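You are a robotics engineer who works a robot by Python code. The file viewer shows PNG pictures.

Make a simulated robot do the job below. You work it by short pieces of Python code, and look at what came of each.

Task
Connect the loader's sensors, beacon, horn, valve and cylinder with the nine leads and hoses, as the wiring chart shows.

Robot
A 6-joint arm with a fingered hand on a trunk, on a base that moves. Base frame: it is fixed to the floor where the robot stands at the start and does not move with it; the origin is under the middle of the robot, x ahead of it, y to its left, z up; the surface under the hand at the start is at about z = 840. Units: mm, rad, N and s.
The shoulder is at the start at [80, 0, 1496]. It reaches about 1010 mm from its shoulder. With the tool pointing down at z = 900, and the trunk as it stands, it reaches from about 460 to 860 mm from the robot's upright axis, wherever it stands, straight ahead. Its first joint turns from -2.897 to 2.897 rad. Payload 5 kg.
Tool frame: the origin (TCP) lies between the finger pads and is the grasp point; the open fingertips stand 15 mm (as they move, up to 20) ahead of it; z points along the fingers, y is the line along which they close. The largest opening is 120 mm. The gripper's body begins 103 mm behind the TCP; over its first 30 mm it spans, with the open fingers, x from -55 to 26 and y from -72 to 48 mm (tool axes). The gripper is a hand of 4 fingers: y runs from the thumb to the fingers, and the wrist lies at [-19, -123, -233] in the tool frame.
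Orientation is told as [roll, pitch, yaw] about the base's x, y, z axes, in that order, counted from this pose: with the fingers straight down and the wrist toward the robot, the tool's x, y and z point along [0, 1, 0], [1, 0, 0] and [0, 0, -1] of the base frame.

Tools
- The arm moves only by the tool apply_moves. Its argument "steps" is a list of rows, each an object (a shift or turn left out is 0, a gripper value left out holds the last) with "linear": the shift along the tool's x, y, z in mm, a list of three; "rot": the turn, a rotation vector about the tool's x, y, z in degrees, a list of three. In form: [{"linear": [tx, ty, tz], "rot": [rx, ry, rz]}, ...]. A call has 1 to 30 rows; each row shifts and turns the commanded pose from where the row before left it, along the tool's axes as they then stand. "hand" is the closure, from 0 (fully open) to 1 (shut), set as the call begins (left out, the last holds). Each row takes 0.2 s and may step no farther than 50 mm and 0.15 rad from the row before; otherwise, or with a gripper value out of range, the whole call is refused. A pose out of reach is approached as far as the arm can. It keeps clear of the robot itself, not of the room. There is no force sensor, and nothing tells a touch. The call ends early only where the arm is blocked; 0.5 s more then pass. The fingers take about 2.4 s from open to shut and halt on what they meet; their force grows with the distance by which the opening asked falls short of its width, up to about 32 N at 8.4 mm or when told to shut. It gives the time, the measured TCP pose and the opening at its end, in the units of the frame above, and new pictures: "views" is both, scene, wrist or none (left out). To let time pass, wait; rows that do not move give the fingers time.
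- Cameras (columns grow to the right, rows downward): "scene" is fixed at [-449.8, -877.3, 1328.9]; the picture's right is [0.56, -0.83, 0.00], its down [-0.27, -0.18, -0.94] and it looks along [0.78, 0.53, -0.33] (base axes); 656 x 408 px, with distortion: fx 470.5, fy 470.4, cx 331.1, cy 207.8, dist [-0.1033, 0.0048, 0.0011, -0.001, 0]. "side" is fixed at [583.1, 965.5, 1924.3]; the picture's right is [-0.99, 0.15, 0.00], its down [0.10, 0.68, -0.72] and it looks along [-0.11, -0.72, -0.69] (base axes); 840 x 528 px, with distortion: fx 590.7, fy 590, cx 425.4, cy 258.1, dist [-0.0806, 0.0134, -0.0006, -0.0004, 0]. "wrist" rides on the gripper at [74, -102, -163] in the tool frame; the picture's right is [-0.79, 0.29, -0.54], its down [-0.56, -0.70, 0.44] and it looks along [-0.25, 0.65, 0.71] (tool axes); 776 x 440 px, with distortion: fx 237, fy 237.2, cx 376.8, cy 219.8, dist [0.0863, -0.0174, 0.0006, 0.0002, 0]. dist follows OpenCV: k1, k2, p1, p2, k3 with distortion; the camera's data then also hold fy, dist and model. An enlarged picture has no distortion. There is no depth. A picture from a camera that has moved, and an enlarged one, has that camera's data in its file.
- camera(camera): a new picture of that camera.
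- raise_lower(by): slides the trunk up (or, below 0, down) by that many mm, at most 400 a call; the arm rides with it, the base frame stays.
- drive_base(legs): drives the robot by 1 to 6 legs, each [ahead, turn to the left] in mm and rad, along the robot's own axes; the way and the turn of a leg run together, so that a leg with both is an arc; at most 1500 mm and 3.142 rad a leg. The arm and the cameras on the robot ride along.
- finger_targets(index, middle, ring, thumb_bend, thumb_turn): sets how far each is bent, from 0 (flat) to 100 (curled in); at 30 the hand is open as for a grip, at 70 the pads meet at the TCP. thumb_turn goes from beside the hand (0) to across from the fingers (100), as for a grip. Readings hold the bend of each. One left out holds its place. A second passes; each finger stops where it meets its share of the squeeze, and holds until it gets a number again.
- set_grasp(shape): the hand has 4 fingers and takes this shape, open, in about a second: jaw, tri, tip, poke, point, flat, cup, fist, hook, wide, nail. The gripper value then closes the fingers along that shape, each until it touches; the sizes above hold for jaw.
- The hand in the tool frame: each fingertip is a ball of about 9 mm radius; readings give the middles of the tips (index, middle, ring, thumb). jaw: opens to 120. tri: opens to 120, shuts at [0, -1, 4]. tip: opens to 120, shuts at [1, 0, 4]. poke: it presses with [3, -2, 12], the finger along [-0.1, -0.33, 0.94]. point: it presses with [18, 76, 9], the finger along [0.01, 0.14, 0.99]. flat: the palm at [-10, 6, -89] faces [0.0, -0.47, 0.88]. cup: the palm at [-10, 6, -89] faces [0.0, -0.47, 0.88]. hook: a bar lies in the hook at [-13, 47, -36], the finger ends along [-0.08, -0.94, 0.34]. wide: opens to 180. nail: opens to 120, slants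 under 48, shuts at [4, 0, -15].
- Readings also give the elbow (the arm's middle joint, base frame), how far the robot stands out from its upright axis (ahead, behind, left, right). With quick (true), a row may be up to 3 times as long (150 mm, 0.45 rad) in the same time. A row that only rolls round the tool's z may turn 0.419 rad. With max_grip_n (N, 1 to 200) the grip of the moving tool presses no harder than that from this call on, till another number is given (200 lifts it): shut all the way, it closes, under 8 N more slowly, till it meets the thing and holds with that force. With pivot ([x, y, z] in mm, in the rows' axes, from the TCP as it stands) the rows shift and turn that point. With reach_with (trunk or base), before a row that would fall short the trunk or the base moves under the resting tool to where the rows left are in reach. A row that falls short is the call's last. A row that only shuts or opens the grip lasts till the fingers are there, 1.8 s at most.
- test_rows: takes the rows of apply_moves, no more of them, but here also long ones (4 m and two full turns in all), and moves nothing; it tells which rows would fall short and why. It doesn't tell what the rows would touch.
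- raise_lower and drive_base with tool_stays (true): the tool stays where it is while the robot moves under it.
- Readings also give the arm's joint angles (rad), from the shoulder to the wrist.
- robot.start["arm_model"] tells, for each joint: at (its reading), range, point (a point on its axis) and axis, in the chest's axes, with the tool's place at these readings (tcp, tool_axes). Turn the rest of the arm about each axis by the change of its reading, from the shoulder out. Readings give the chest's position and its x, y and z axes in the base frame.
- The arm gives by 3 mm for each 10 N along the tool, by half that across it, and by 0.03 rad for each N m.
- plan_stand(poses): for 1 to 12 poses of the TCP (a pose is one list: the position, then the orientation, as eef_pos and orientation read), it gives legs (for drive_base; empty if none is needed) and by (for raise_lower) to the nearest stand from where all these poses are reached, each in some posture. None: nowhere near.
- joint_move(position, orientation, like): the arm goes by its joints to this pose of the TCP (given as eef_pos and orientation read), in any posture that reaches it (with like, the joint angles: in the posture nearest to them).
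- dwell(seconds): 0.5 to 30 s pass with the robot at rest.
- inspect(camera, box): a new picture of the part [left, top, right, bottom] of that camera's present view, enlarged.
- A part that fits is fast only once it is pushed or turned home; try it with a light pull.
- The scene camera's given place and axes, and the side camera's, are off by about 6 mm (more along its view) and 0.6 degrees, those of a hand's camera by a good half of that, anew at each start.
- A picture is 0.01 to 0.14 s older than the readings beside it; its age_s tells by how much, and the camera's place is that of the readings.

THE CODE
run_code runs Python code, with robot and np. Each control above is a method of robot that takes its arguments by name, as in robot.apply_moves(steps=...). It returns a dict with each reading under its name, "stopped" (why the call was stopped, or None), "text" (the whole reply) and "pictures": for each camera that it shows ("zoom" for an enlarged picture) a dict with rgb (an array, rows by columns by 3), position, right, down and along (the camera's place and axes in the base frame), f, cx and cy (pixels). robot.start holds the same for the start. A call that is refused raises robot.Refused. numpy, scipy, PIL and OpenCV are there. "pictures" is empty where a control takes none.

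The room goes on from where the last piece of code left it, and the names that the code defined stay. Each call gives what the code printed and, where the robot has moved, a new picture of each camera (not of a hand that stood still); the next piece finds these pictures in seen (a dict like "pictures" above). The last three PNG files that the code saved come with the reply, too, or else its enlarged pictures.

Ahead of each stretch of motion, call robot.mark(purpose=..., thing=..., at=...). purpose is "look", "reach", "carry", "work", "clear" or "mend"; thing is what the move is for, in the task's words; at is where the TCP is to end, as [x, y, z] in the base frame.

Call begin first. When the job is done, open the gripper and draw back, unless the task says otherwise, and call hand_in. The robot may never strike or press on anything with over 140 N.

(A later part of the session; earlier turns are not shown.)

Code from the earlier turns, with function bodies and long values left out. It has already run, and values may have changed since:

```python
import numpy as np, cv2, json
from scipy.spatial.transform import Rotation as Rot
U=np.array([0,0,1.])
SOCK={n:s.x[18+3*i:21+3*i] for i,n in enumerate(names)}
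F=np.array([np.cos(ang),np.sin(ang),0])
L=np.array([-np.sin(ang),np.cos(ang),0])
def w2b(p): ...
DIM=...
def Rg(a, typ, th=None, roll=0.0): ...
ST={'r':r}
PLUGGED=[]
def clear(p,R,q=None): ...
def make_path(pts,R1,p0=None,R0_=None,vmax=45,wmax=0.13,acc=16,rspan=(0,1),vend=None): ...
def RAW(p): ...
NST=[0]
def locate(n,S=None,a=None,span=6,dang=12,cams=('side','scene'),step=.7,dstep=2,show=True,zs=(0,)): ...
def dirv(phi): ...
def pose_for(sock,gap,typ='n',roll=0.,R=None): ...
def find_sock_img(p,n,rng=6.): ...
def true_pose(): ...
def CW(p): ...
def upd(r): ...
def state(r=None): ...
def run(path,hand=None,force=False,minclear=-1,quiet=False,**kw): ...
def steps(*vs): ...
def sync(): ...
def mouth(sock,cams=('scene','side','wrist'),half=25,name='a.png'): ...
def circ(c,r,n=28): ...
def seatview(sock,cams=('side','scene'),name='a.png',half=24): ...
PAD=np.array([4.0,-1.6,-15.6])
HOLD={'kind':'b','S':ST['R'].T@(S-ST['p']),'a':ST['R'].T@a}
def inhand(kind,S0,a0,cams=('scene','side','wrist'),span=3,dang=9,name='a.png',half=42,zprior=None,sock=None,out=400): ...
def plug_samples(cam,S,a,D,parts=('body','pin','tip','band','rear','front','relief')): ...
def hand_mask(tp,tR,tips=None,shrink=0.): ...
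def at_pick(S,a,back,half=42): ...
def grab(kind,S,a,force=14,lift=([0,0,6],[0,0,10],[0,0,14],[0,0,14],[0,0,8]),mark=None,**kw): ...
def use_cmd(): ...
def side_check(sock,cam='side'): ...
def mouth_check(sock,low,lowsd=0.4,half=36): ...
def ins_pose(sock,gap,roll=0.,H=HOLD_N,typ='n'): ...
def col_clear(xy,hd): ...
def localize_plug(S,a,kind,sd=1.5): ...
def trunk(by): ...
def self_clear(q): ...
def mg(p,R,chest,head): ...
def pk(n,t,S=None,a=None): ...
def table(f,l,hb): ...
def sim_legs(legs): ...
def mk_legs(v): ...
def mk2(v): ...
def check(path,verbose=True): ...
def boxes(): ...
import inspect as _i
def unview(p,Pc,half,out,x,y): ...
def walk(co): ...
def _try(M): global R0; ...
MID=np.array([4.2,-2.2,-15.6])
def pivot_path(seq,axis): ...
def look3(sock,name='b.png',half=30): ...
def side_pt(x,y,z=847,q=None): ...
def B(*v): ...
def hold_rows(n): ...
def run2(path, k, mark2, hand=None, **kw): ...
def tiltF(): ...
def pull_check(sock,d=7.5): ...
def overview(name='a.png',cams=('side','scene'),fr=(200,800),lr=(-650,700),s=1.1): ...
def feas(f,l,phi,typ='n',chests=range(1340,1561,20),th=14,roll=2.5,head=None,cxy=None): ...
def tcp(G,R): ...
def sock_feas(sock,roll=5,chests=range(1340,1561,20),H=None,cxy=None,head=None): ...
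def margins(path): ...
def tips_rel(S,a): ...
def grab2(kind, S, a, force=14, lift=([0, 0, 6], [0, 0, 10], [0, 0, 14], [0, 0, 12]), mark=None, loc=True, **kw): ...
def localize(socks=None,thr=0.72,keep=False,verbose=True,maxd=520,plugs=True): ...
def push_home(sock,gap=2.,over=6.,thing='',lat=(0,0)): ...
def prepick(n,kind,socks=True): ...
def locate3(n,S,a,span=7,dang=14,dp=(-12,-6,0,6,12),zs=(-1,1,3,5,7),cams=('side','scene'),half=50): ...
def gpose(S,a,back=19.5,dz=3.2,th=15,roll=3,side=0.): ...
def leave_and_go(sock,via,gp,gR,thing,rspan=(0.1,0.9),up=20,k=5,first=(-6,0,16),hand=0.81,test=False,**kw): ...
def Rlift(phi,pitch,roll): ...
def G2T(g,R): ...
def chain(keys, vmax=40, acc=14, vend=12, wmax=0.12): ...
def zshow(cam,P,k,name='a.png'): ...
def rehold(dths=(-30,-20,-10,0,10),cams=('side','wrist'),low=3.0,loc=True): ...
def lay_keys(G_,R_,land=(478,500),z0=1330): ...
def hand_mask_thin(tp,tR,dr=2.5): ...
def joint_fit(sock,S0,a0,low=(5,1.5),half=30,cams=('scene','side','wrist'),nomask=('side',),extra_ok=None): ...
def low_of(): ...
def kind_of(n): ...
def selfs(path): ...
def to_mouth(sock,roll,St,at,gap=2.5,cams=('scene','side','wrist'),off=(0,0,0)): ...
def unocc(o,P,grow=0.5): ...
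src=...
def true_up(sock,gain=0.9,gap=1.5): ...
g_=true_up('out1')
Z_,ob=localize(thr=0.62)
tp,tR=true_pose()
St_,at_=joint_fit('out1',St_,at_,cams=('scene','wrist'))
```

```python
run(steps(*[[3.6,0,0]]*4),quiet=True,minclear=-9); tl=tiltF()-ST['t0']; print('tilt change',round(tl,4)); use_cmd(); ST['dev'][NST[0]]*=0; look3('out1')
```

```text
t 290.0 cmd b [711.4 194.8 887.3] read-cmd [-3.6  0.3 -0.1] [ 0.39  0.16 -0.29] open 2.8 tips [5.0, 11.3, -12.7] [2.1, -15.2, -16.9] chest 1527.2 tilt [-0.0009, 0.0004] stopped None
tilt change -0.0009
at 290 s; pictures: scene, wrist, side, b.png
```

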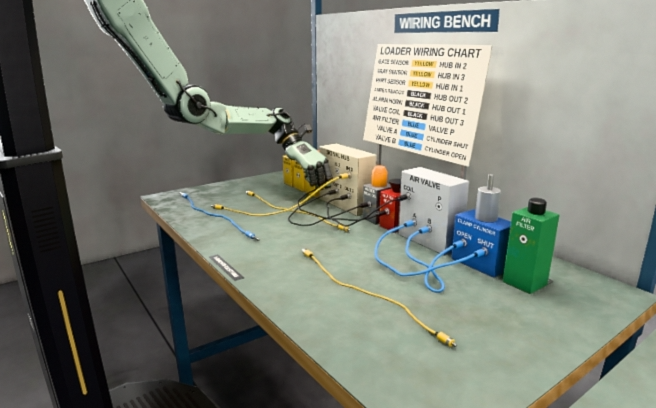

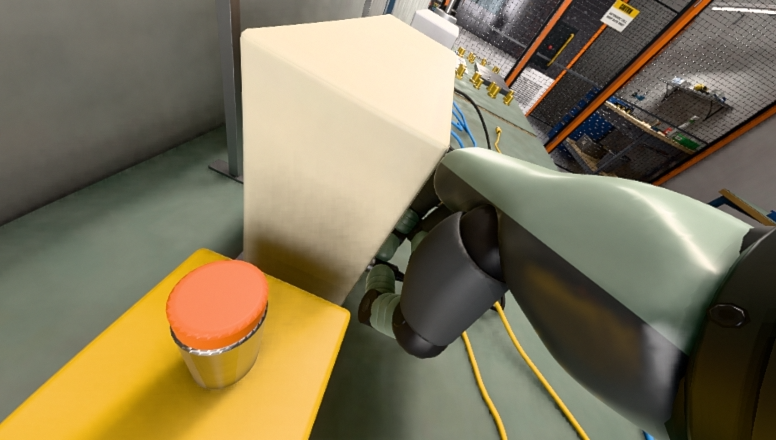

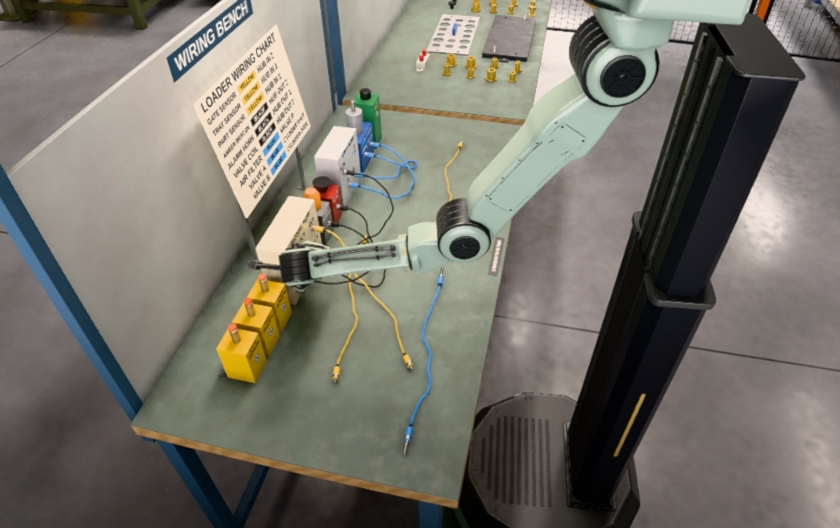

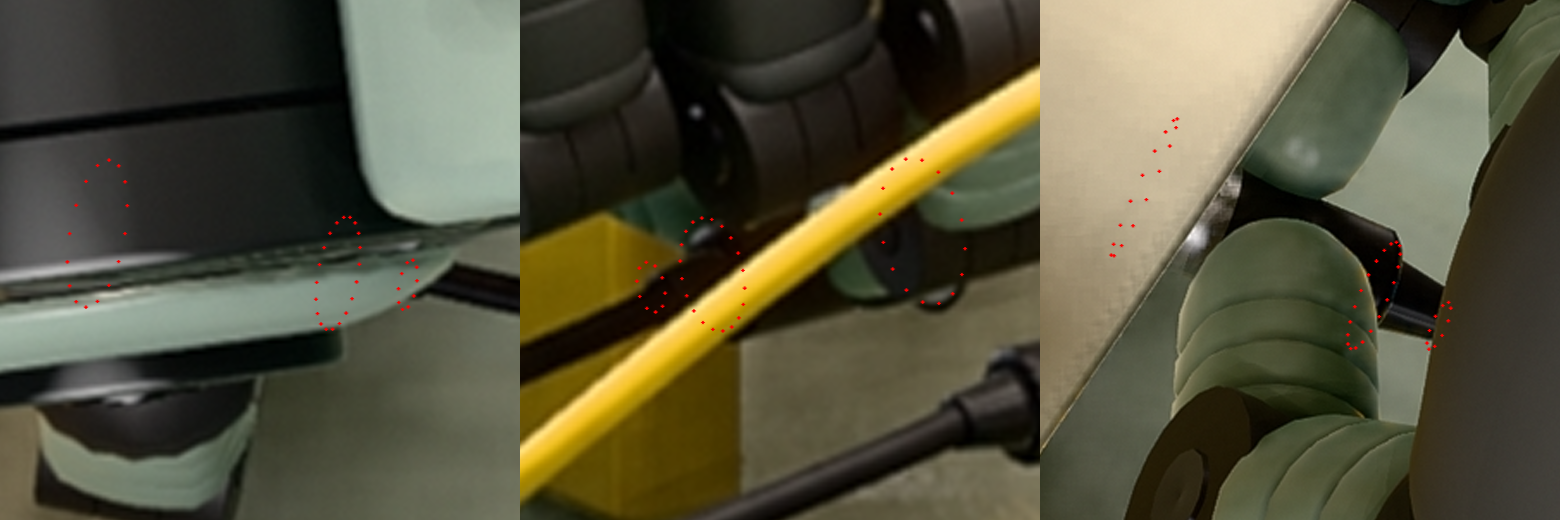

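```python
run(steps([1.3,0.3,-0.2],[1.2,0.2,-0.1]),quiet=True,minclear=-10); tl=tiltF()-ST['t0']; print('tilt change',round(tl,4)); look3('out1',name='a.png')
pull_check('out1',min(11.5,-tl/0.00026+3.5))
```

```text
t 290.4 cmd b [713.9 195.3 887. ] read-cmd [-3.9 -1.   0.2] [ 0.39  0.16 -0.4 ] open 2.9 tips [5.0, 11.3, -12.7] [2.1, -15.2, -16.9] chest 1529.2 tilt [-0.0014, 0.0006] stopped None
tilt change -0.0014
t 291.6 cmd b [704.9 195.3 887. ] read-cmd [2.3 2.8 0.7] [ 0.45  0.05 -0.27] open 3.3 tips [6.4, 10.3, -12.8] [5.0, -14.8, -16.0] chest 1530.0 tilt [0.0002, -0.0001] stopped None
tilt change 0.0003
at 292 s; pictures: scene, wrist, side, a.png, b.png
```

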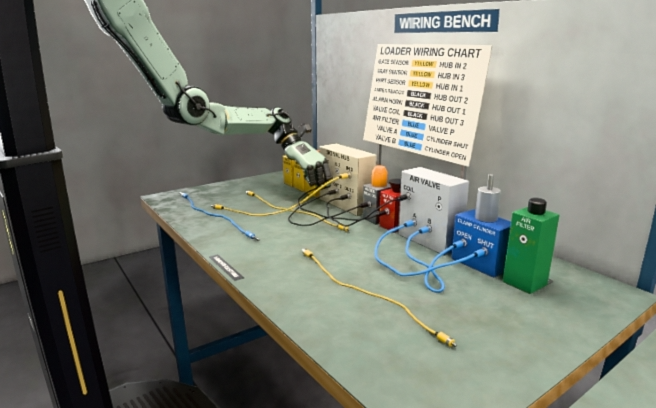

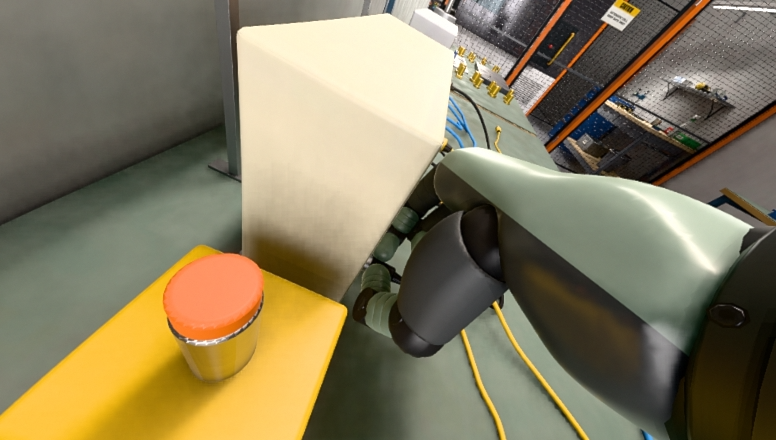

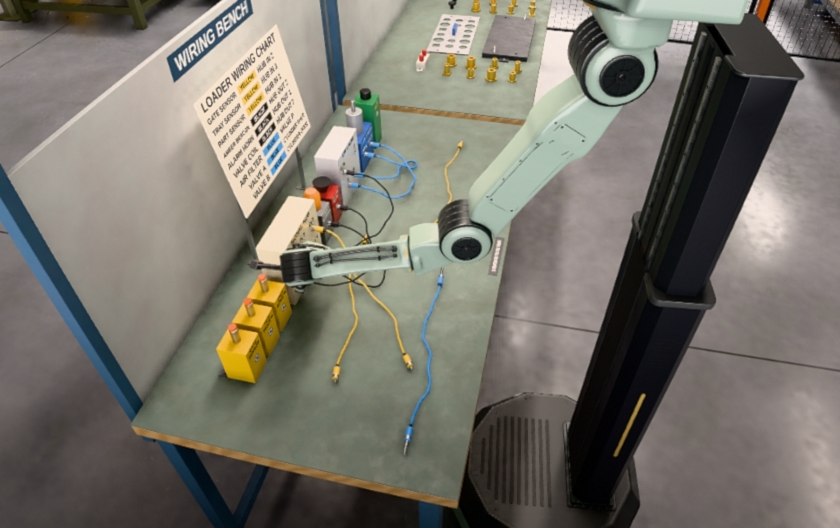

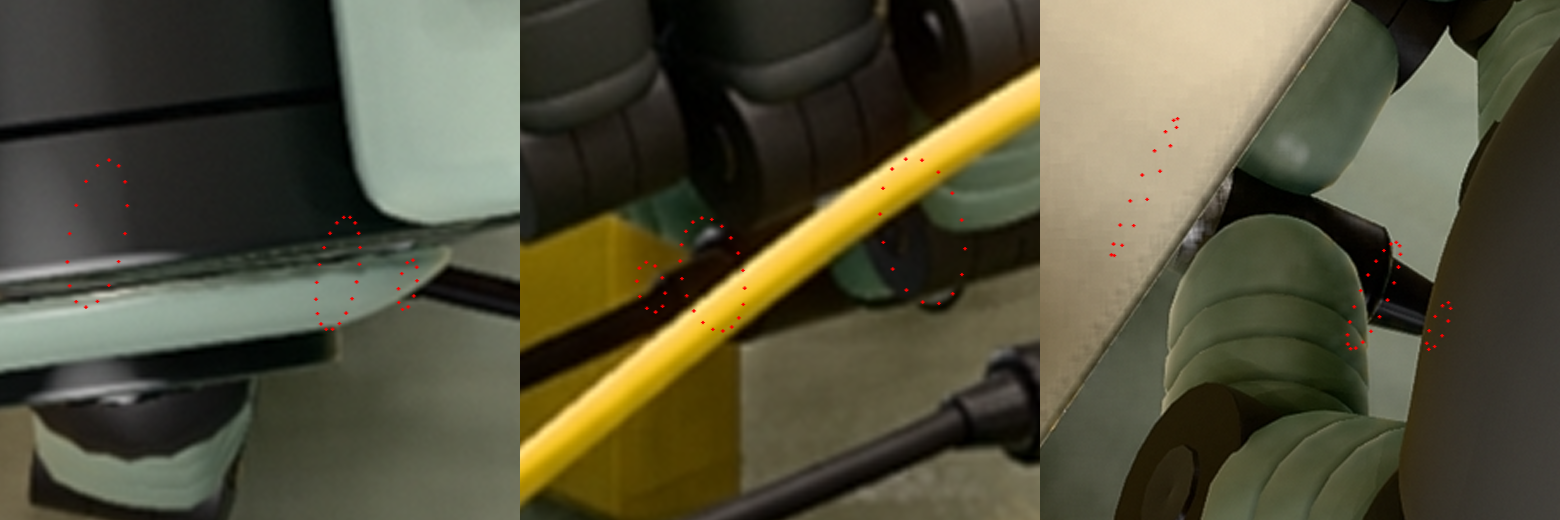

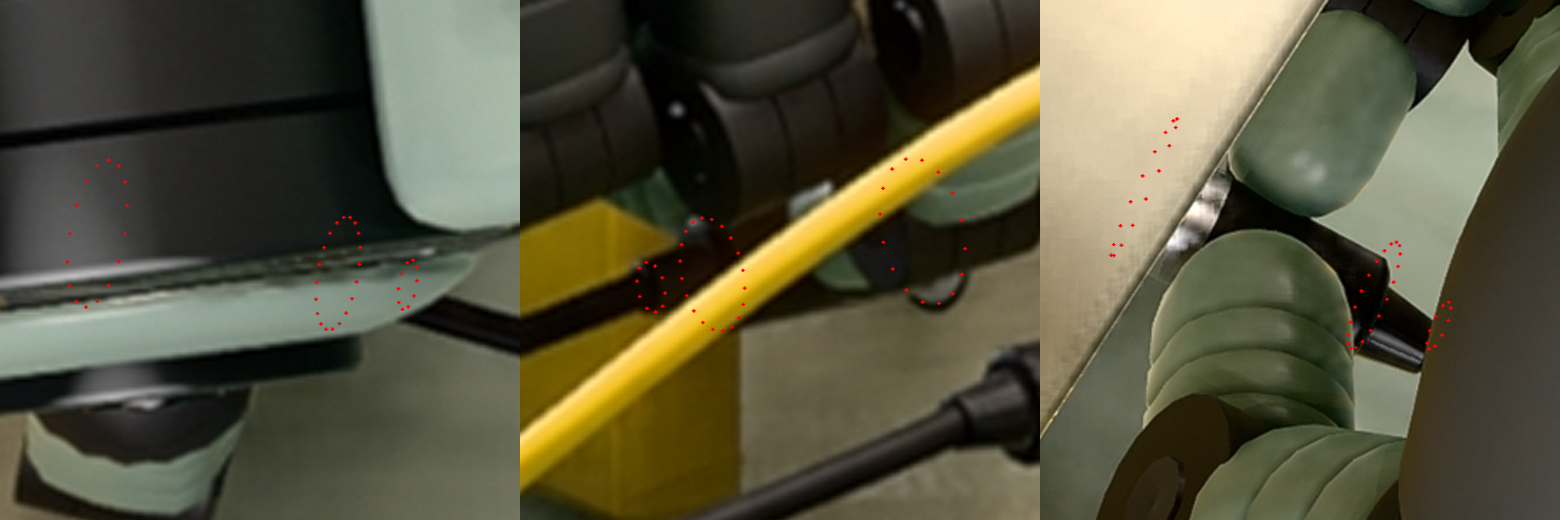

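```python
PLUGGED.append('out1')
S_,a_=locate('Y1R',S=B(402,360,847),a=dirv(122),span=8,dang=12,step=1.0)
phi=np.degrees(np.arctan2(a_@L,a_@F))
for dphi in (0,8,16):
    for th in (14,20,26):
        print(dphi,th,[ (round(mg(*gpose(S_,dirv(phi+dphi),19.5,3,th,2.5),np.r_[ST['chest'][:2],z],ST['head']),2)) for z in (1450,1490,1530)])
zshow('side',S_,6,'a.png');
```

```text
Y1R score 8.12 S [403.4 357.6 846.8] dir 125.3 pitch -0.6 rms 0.56 [67, 70]
0 14 [np.float64(-0.18), np.float64(-0.16), np.float64(-0.09)]
0 20 [np.float64(-0.04), np.float64(-0.01), np.float64(0.85)]
0 26 [np.float64(0.61), np.float64(0.69), np.float64(0.77)]
8 14 [np.float64(0.6), np.float64(0.72), np.float64(0.83)]
8 20 [np.float64(0.58), np.float64(0.66), np.float64(0.75)]
8 26 [np.float64(0.51), np.float64(0.59), np.float64(0.67)]
16 14 [np.float64(0.55), np.float64(0.64), np.float64(0.73)]
16 20 [np.float64(0.48), np.float64(0.57), np.float64(0.65)]
16 26 [np.float64(0.42), np.float64(0.5), np.float64(0.58)]
at 292 s; pictures: loc.png, a.png
```

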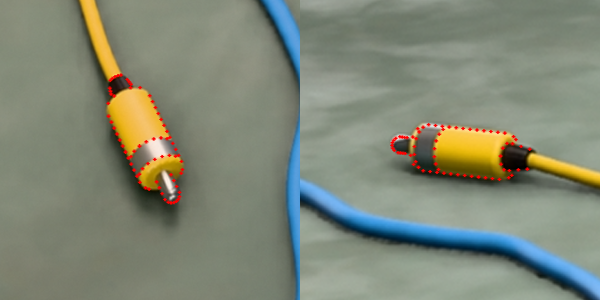

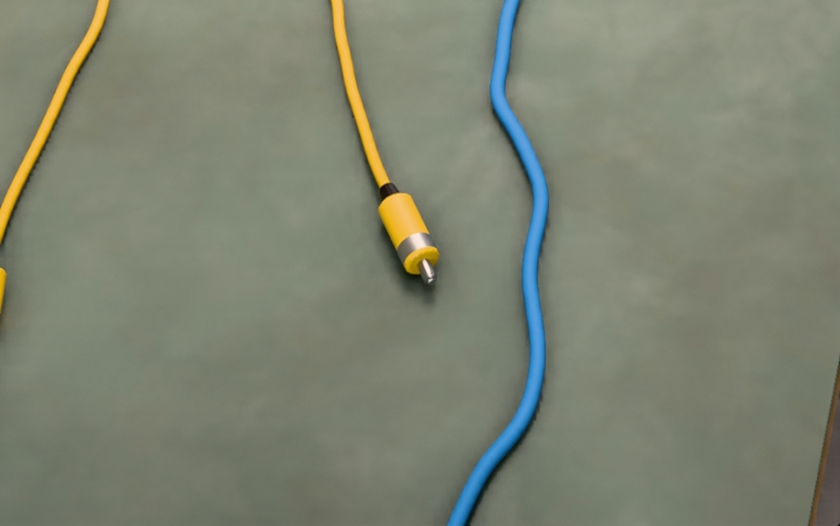

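```python
ah=dirv(phi+6)
def gpose2(S,a,ah,back=19.5,dz=3.0,th=18,roll=1.):
    R=Rg(ah,'n',th=th,roll=roll); return S-a*back+U*dz-R@PAD,R
gp,gR=gpose2(S_,a_,ah,19.8,3.0,20,0.5); Gp=w2b(gp+gR@MID); G0=w2b(ST['p']+ST['R']@MID); print(G0,Gp)
Rh=lambda phi,pt=0,roll=2: Rg(dirv(phi),'n',th=17+pt,roll=roll)
path=hold_rows(2)+chain([((G0[0]-8,G0[1]+1,G0[2]+17),ST['R']),((670,225,955),Rh(10,0,6)),((610,300,965),Rh(65,2,2)),((530,345,945),Rh(118,3,0)),((Gp[0]+18,Gp[1],Gp[2]+55),gR),((Gp[0],Gp[1],Gp[2]+20),gR)],vmax=45,acc=16,vend=10,wmax=0.13)
print(check(path),selfs(path))
```

```text
[705.33753384 199.47645104 902.77712364] [414.25950193 341.15630562 849.81378857]
26 rows; ik True margin 0.47 maxdq 0.19 self 22 clear [(5.5, 'plug_out1', 'itip'), (6.1, 'hub', 'iPIP'), (7.8, 'plug_out2', 'iDIP'), (20.6, 'table', 'itip')] qend [ 0.2  -0.23  1.74  0.71 -1.3  -0.81]
(np.True_, [(5.5, 'plug_out1', 'itip'), (6.1, 'hub', 'iPIP'), (7.8, 'plug_out2', 'iDIP'), (20.6, 'table', 'itip')]) [184, 184, 180, 168, 150, 136, 125, 116, 107, 101, 95, 90, 87, 84, 83, 84, 86, 88, 90, 91, 86, 63, 41, 27, 23, 21]
at 292 s; pictures: none, as the robot has not moved
```

```python
def go_path(path,sock,thing,gp,k=5,hand=0.83):
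    ok,w=check(path,verbose=False); assert ok and w[0][0]>-3,w
    robot.mark(purpose='clear',thing='plug seated in '+sock,at=path[k-1][0].tolist())
    run(path[:k],hand=hand,max_grip_n=14,quiet=True,minclear=-3)
    robot.mark(purpose='reach',thing=thing,at=gp.tolist())
    run(path[k:],hand=0.79,quiet=True,minclear=-3)
go_path(path,'HUB OUT 1','free plug of the yellow IN 3 lead',gp)
prepick('Y1R','y')
seatview('out1',name='b.png')
```

```text
t 294.1 cmd b [675.4 216.4 936.5] read-cmd [2.  1.  0.7] [ 0.25  0.36 -0.16] open 21.5 tips [4.4, 19.6, -15.1] [3.9, -20.0, -16.5] chest 1529.7 tilt [0.0008, -0.0003] stopped None
t 298.6 cmd b [415.1 343.7 853.7] read-cmd [2.  1.8 2.2] [ 0.32 -0.2  -0.25] open 24.4 tips [4.7, 21.8, -15.2] [3.0, -22.4, -15.6] chest 1528.6 tilt [0.0, 0.0001] stopped None
loc dev b [-0.41  0.49 -0.62] [-0.    0.02  0.02] {'gate': (0.91, 0.1)} plugs {} missed []
plug seen off by [ 0.76 -0.01  0.51] rms 0.79 [51]
true-cmd [1.37 1.44 1.21]
tips rel plug (back,left,up): [[16.3, -25.1, 24.4], [22.4, 18.7, 23.6]]
at 299 s; pictures: scene, wrist, side, a.png, b.png
```

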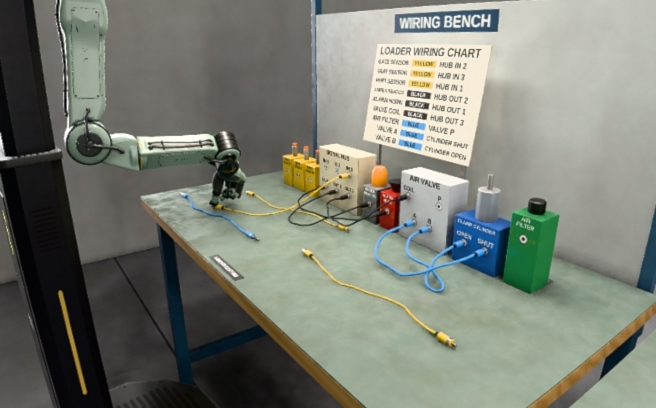

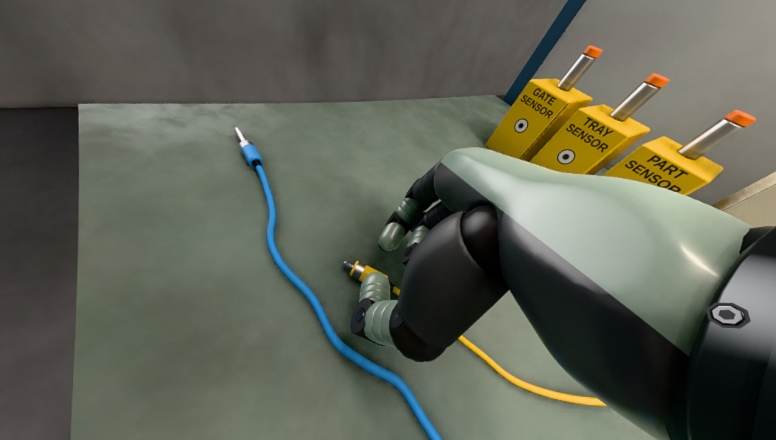

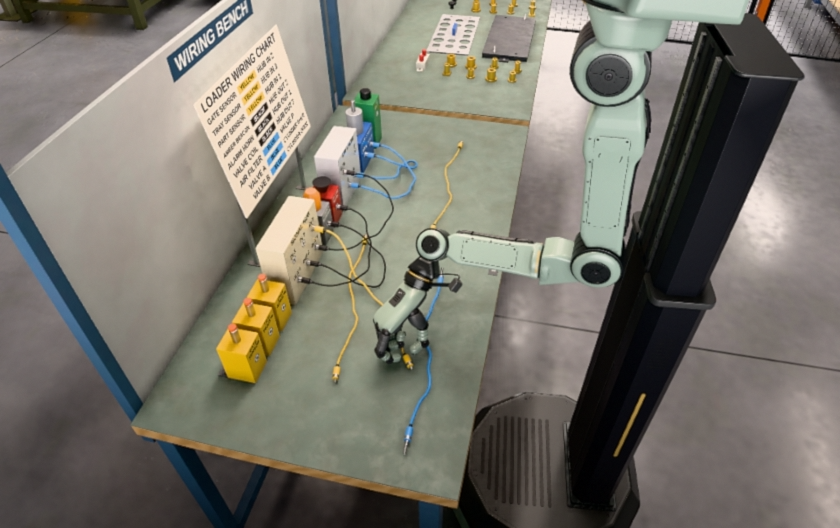

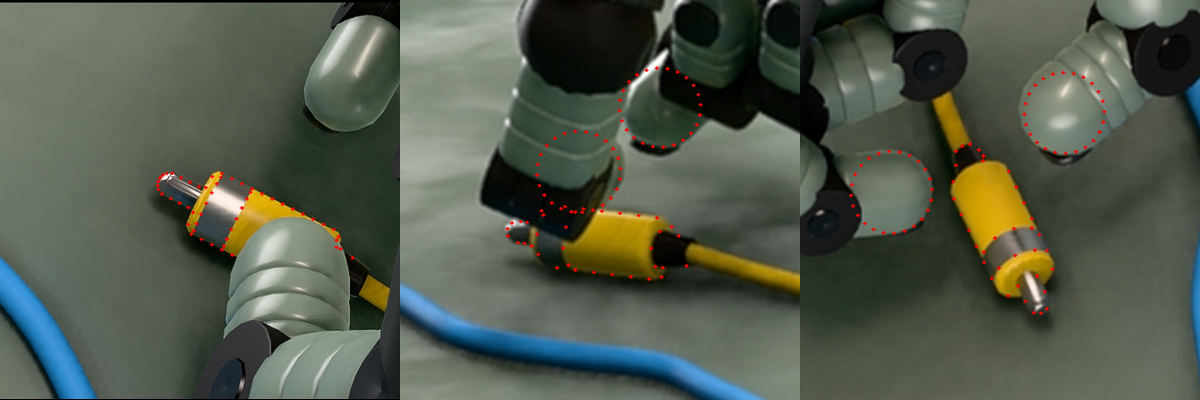

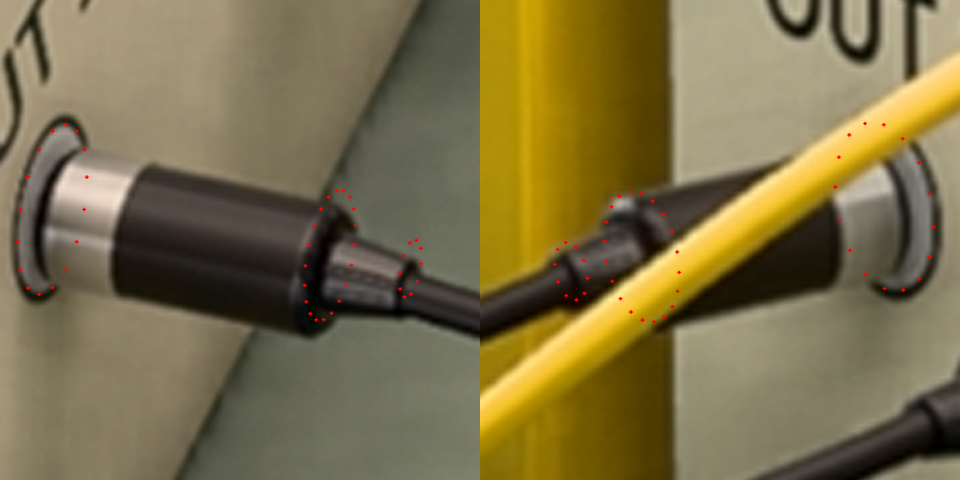

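```python
sync()
gp,gR=gpose2(S_,a_,ah,19.8,2.8,20,0.5)
run(make_path([gp+U*8,gp],gR,acc=10,vend=6),minclear=-3,quiet=True)
ok=grab2('y',S_,dirv(phi+9),14,lift=([0,0,6],[2,0,10],[5,0,12]),mark=dict(purpose='carry',thing='yellow IN 3 lead plug to TRAY SENSOR',at=(SOCK['tray']-F*20).tolist()),zprior=(3.5,1.2))
if ok:
    for roll in (0,6,12):
        p1,R1=pose_for('tray',-16,'n',roll); print(roll,round(mg(p1,R1,ST['chest'],ST['head']),2),clear(p1,R1)[:3])
```

```text
true-cmd [1.37 1.44 1.21] [ 0.24 -0.14 -0.29]
t 299.7 cmd b [415.1 343.7 833.5] read-cmd [0.6 0.6 1.2] [-0.22  0.24  0.04] open 24.2 tips [4.7, 21.8, -15.2] [3.0, -22.4, -15.6] chest 1528.6 tilt [-0.0003, 0.0] stopped None
t 301.6 cmd b [415.1 343.7 833.5] read-cmd [0.7 0.7 0.7] [-0.22  0.24  0.04] open 7.7 tips [4.4, 10.4, -14.0] [2.1, -16.4, -16.6] chest 1528.5 tilt [0.0, 0.0] stopped None
t 302.6 cmd b [422.1 343.7 861.5] read-cmd [0.2 0.2 0.4] [-0.22  0.24  0.04] open 7.7 tips [4.4, 10.4, -14.0] [2.1, -16.4, -16.6] chest 1528.5 tilt [0.0002, -0.0001] stopped None
loc dev b [-0.39  0.56 -0.44] [0.   0.02 0.02] {'gate': (0.91, 0.1)} plugs {} missed []
in hand: back 19.6 low 3.04 y -2.24 theta 19.7 yaw -2.7 rms 0.79 ['scene', 'side', 'wrist'] [25, 52, 45] sd [0.05 0.04 0.08] [0.16 0.21]
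0 0.34 [(4.3, 'sens', 'tIP'), (26.3, 'stalk', 'tIP'), (48.6, 'table', 'itip')]
6 0.49 [(4.3, 'sens', 'tIP'), (26.3, 'stalk', 'tIP'), (46.2, 'table', 'itip')]
12 0.56 [(4.3, 'sens', 'tIP'), (26.3, 'stalk', 'tIP'), (43.9, 'table', 'itip')]
at 303 s; pictures: scene, wrist, side, a.png
```

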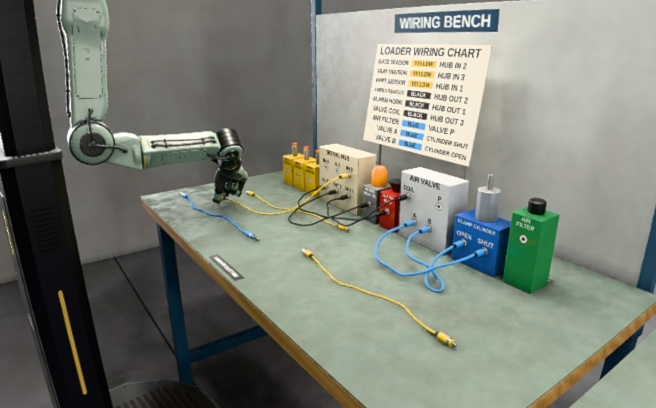

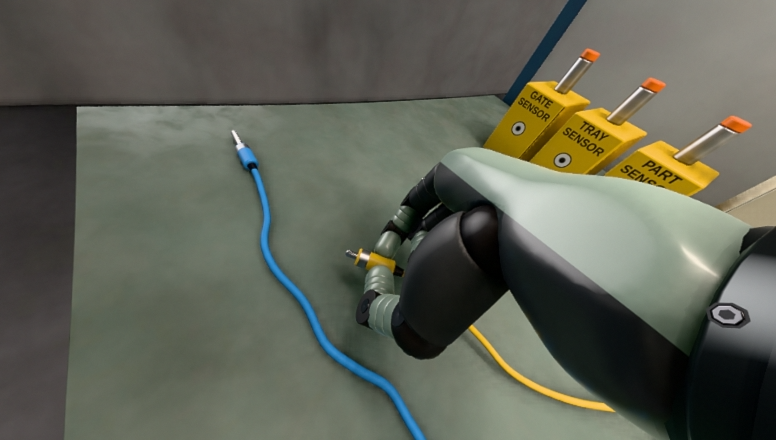

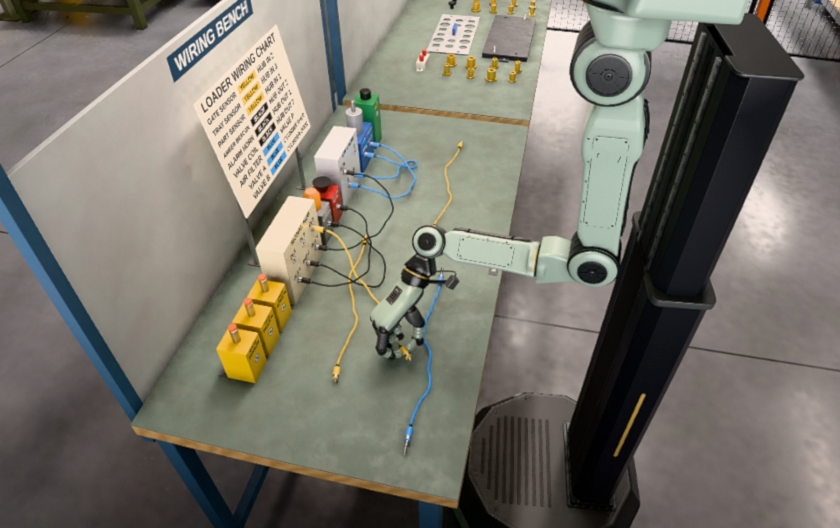

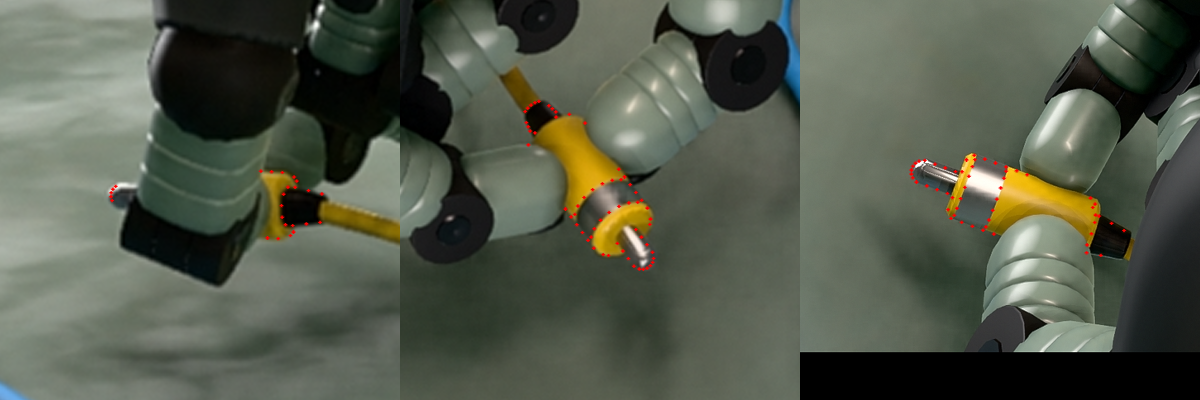

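```python
sync()
p_,R_=pose_for('tray',24,'n',8); G_=w2b(p_+R_@MID)
path=chain([((475,372,908),Rh(126,3,0)),((550,392,928),Rh(85,3,0)),((615,384,920),Rh(32,3,-4)),((G_[0]-14,G_[1]+1,G_[2]+4),R_),(tuple(G_),R_)],vmax=40,acc=14,vend=8)
print(selfs(path))
run(path,max_grip_n=21)
St_,at_=rehold(dths=(-9,9),low=3.5,cams=('wrist',))
St_,at_=joint_fit('tray',St_,at_)
```

```text
true-cmd [ 0.  0. -0.] [ 0. -0. -0.]
[32, 44, 62, 67, 64, 61, 59, 59, 63, 69, 76, 85, 90, 96, 103, 110, 118, 126, 133, 141, 149, 156, 164, 170, 173]
25 rows; ik True margin 0.42 maxdq 0.20 self 32 clear [(33.2, 'table', 'itip'), (44.3, 'sens', 'tIP'), (66.3, 'stalk', 'tIP'), (191.9, 'plug_out1', 'rMCP')] qend [-0.38  0.42  1.08 -0.59 -1.54  2.28]
t 308.0 cmd b [670.9 367.9 881.7] read-cmd [ 0.   1.1 -0.3] [0.04 0.2  0.09] open 4.2 tips [4.9, 8.9, -14.3] [3.6, -15.2, -16.8] chest 1528.5 tilt [0.0002, -0.0001] stopped None
loc dev b [-0.55 -1.5  -0.46] [-0.04 -0.03  0.  ] {'gate': (0.76, 0.1), 'tray': (0.76, 0.2), 'in1': (0.72, 0.4)} plugs {'out1': (0.6, 1.07)} missed ['part', 'in2']
coarse 3.37 -3.0
in hand: back 20.5 low 3.55 y -2.64 theta 17.0 yaw 0.1 rms 0.74 ['wrist'] [47] sd [0.11 0.2  0.5 ] [0.32 0.63]
theta 18.8 yaw 1.4 rms 0.69 [2, 16, 50] tip-socket [-24.18  -1.89  -1.66] axis L -4.2 U 0.2
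at 308 s; pictures: scene, wrist, side, a.png
```

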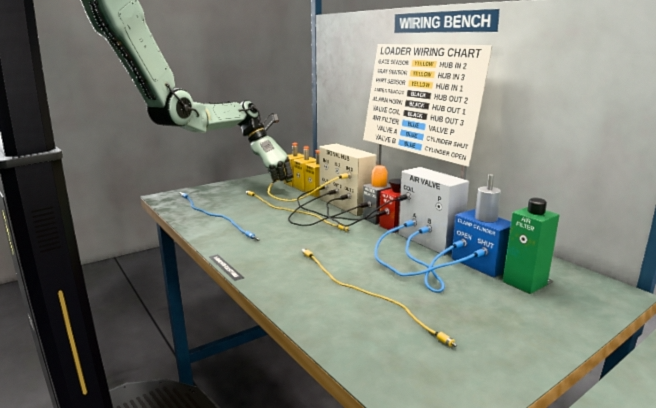

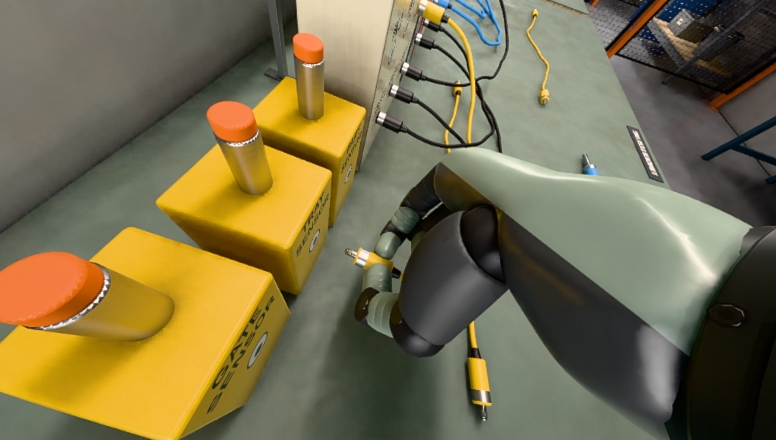

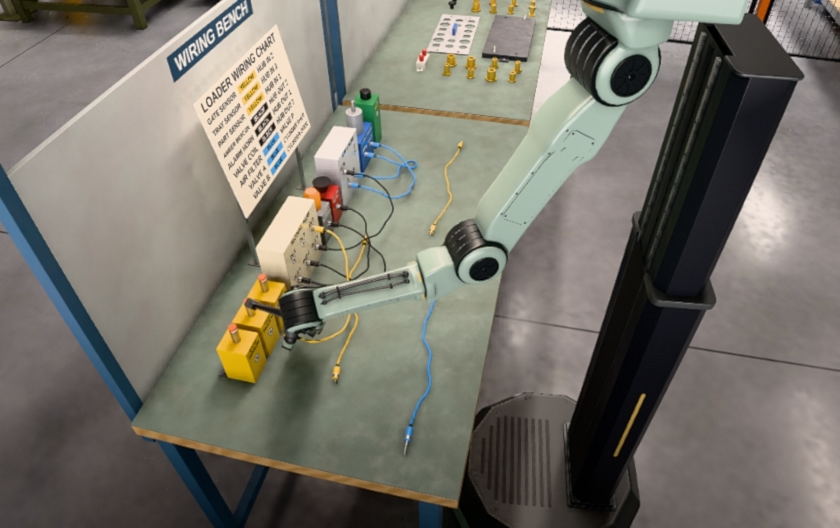

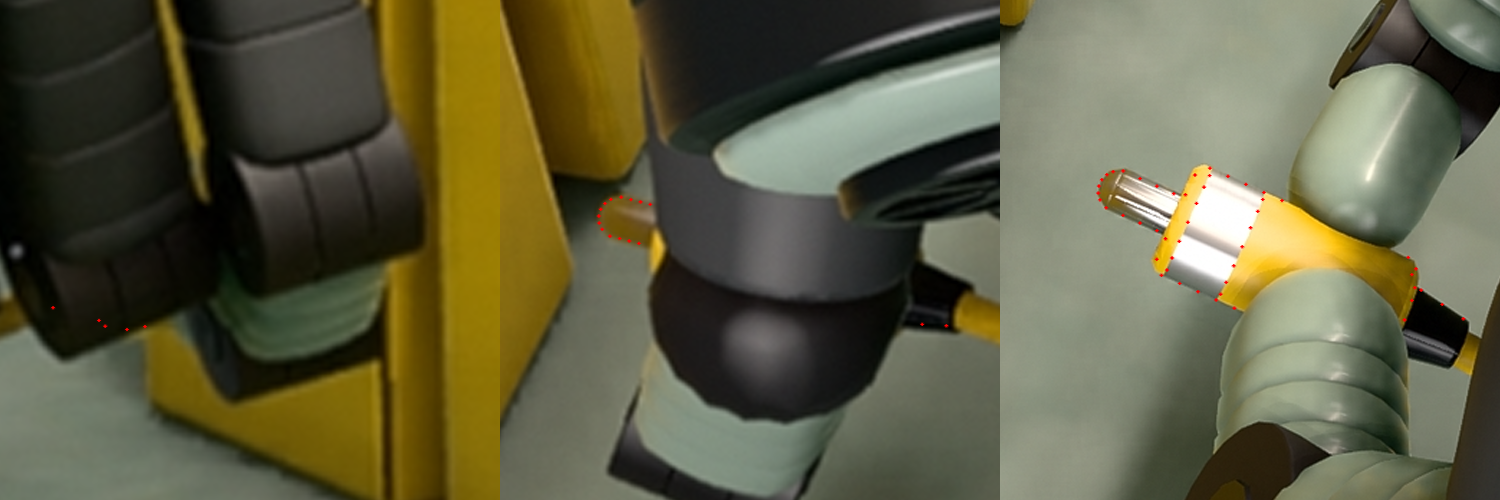

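```python
St_,at_=to_mouth('tray',8,St_,at_,off=(-0.3,-0.3,-0.5))
```

```text
low,back (2.85, 20.4)
true-cmd [-1.09 -0.51 -2.06] [0.03 0.13 0.11]
seated clear [(8.7, 'sens', 'iDIP'), (30.7, 'stalk', 'iDIP'), (44.6, 'table', 'itip')]
t 309.3 cmd b [691.2 366.9 880.9] read-cmd [ 1.9  1.7 -0.2] [-0.03  0.06  0.03] open 4.2 tips [4.9, 8.9, -14.3] [3.6, -15.2, -16.8] chest 1528.5 tilt [0.0002, 0.0] stopped None
loc dev b [ 0.28 -0.22  0.34] [-0.01 -0.    0.  ] {} plugs {'out1': (0.65, 0.04)} missed ['gate', 'tray', 'part']
pose from command
theta 16.6 yaw -0.0 rms 0.66 [4, 16, 47] tip-socket [-2.59 -0.16 -0.29] axis L 1.2 U 2.3
at 309 s; pictures: scene, wrist, side, a.png
```

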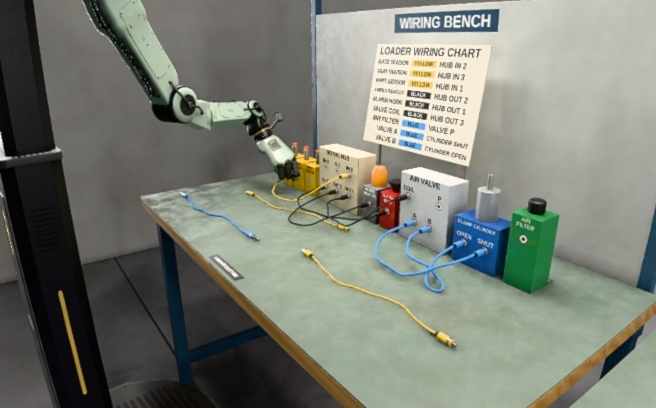

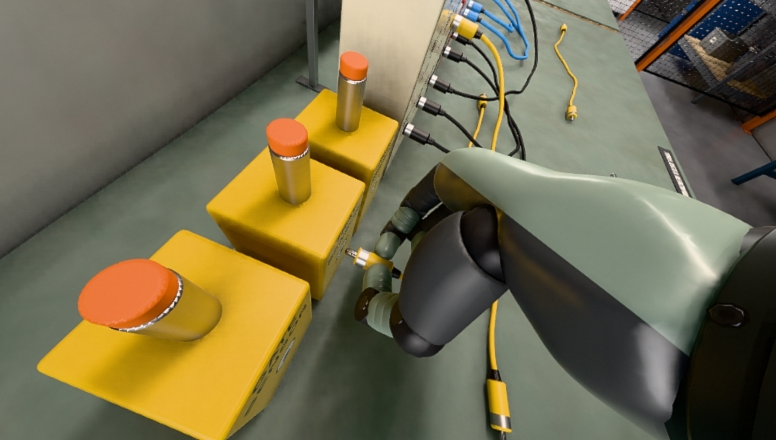

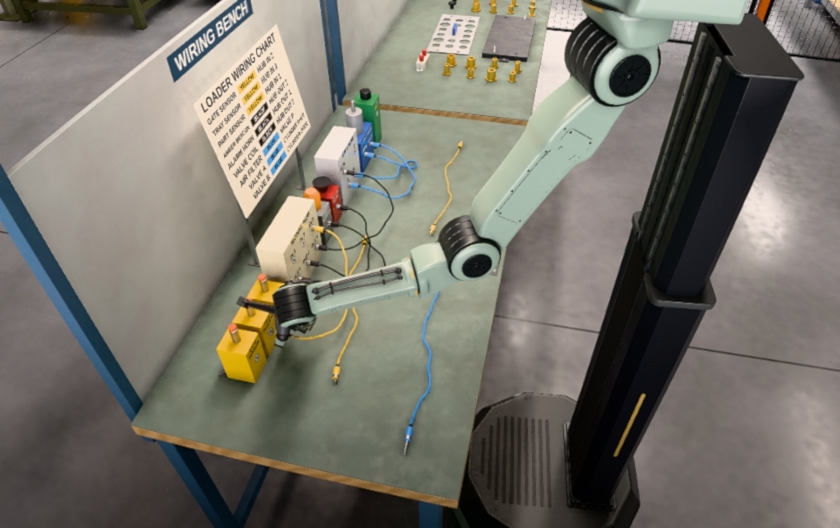

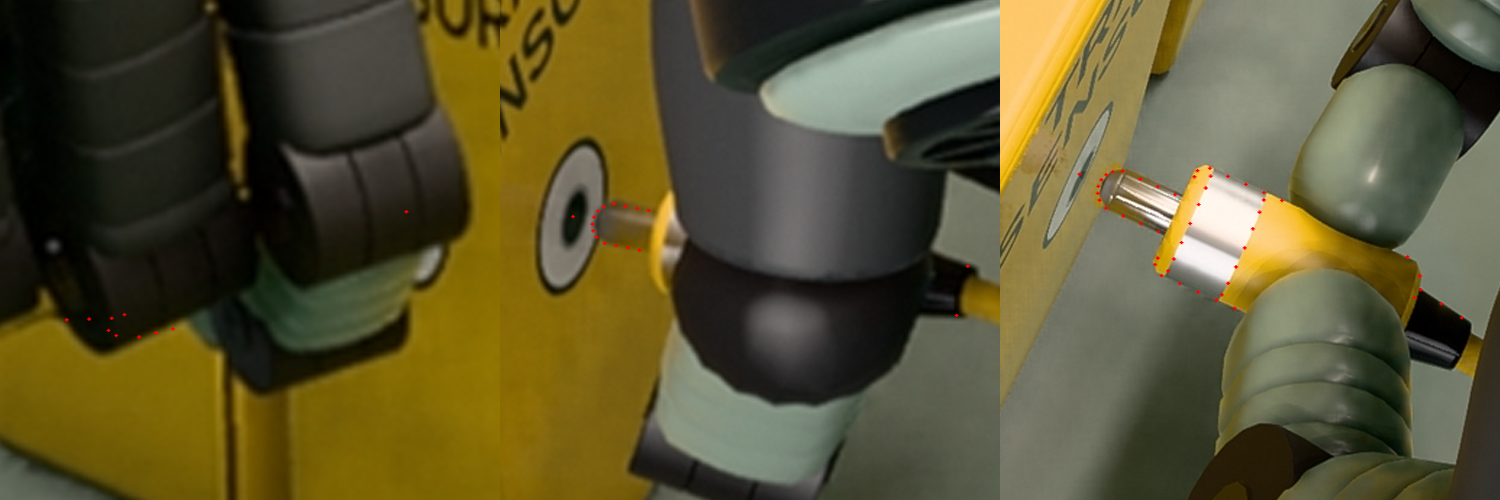

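```python
def push_home(sock,gap=2.,over=6.,thing='',lat=(0,0)):
    robot.mark(purpose='work',thing=thing,at=(ST['p']+F*(gap+10)).tolist())
    t0=tiltF(); f0=np.array(ST['r']['fingertips'])[[0,3]]
    run(steps([gap*0.45,lat[0],lat[1]],[gap*0.55+0.7,0,0],[1.6,0,0],[1.5,0,0]),quiet=True,minclear=-4)
    df=np.abs(np.array(ST['r']['fingertips'])[[0,3]]-f0).max()
    print('tilt change',round(tiltF()-t0,4),'finger change',df.round(1)); ST['t0']=t0
    if tiltF()-t0<-0.00055 or df>3.2: print('RESISTANCE AT MOUTH'); look3(sock); return False
    n=5; d=(6.2+over)/n
    run(steps(*[[d,0,0]]*n),quiet=True,minclear=-10)
    print('tilt change',round(tiltF()-t0,4)); ST['over']=over
    use_cmd(); ST['dev'][NST[0]]*=0; look3(sock); return True
push_home('tray',2.6,9.5,'yellow lead plug into TRAY SENSOR',lat=(0.1,0.1))
```

```text
t 310.4 cmd b [697.6 367.  881. ] read-cmd [-0.2  1.4  0.6] [ 0.02  0.07 -0.09] open 4.1 tips [4.9, 8.9, -14.3] [3.0, -14.9, -17.4] chest 1528.0 tilt [-0.0004, 0.0] stopped None
tilt change -0.0006 finger change 0.6
RESISTANCE AT MOUTH
at 310 s; pictures: scene, wrist, side, b.png
```

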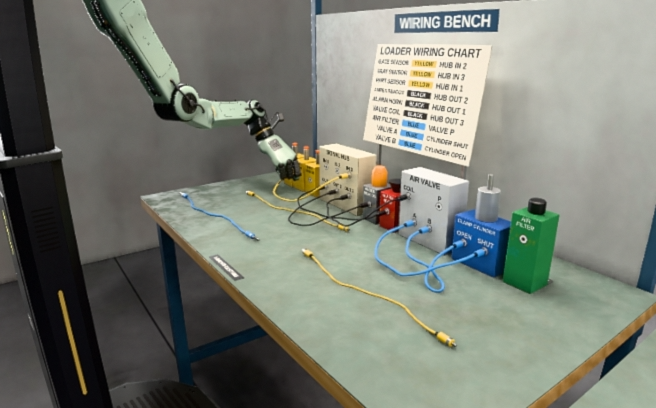

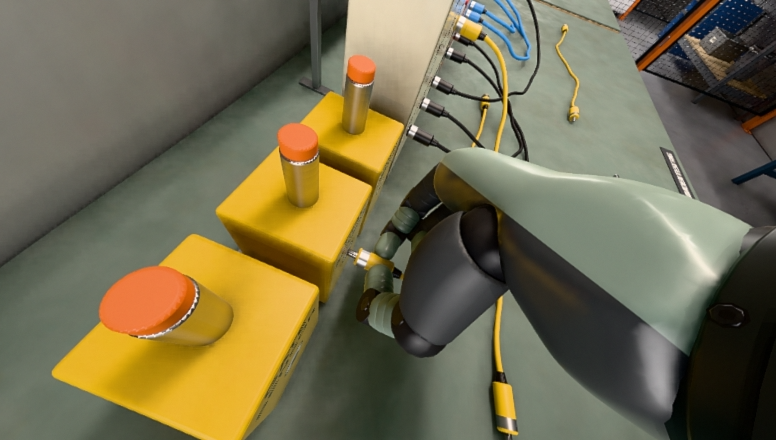

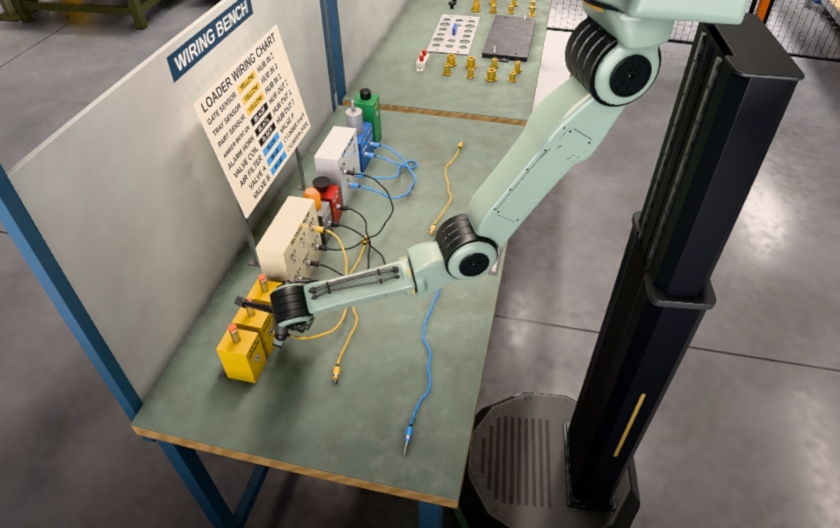

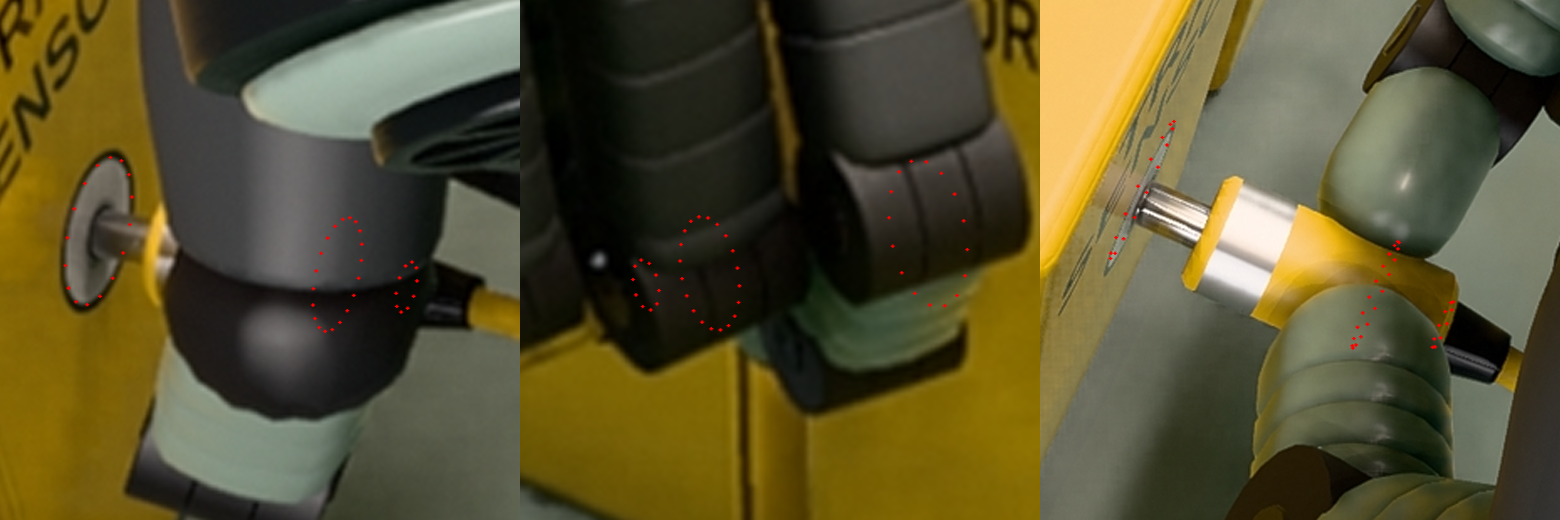

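```python
run(steps([2.5,-0.3,0.3],[2.5,-0.2,0.2]),quiet=True,minclear=-9); tl=tiltF()-ST['t0']; print('tilt change',round(tl,4)); look3('tray')
```

```text
t 311.0 cmd b [702.6 366.5 881.5] read-cmd [-2.2  1.7 -0.1] [-0.15  0.06 -0.2 ] open 4.1 tips [4.9, 8.9, -14.3] [1.2, -15.0, -17.5] chest 1528.1 tilt [-0.0007, 0.0002] stopped None
tilt change -0.0009
at 311 s; pictures: scene, wrist, side, b.png
```

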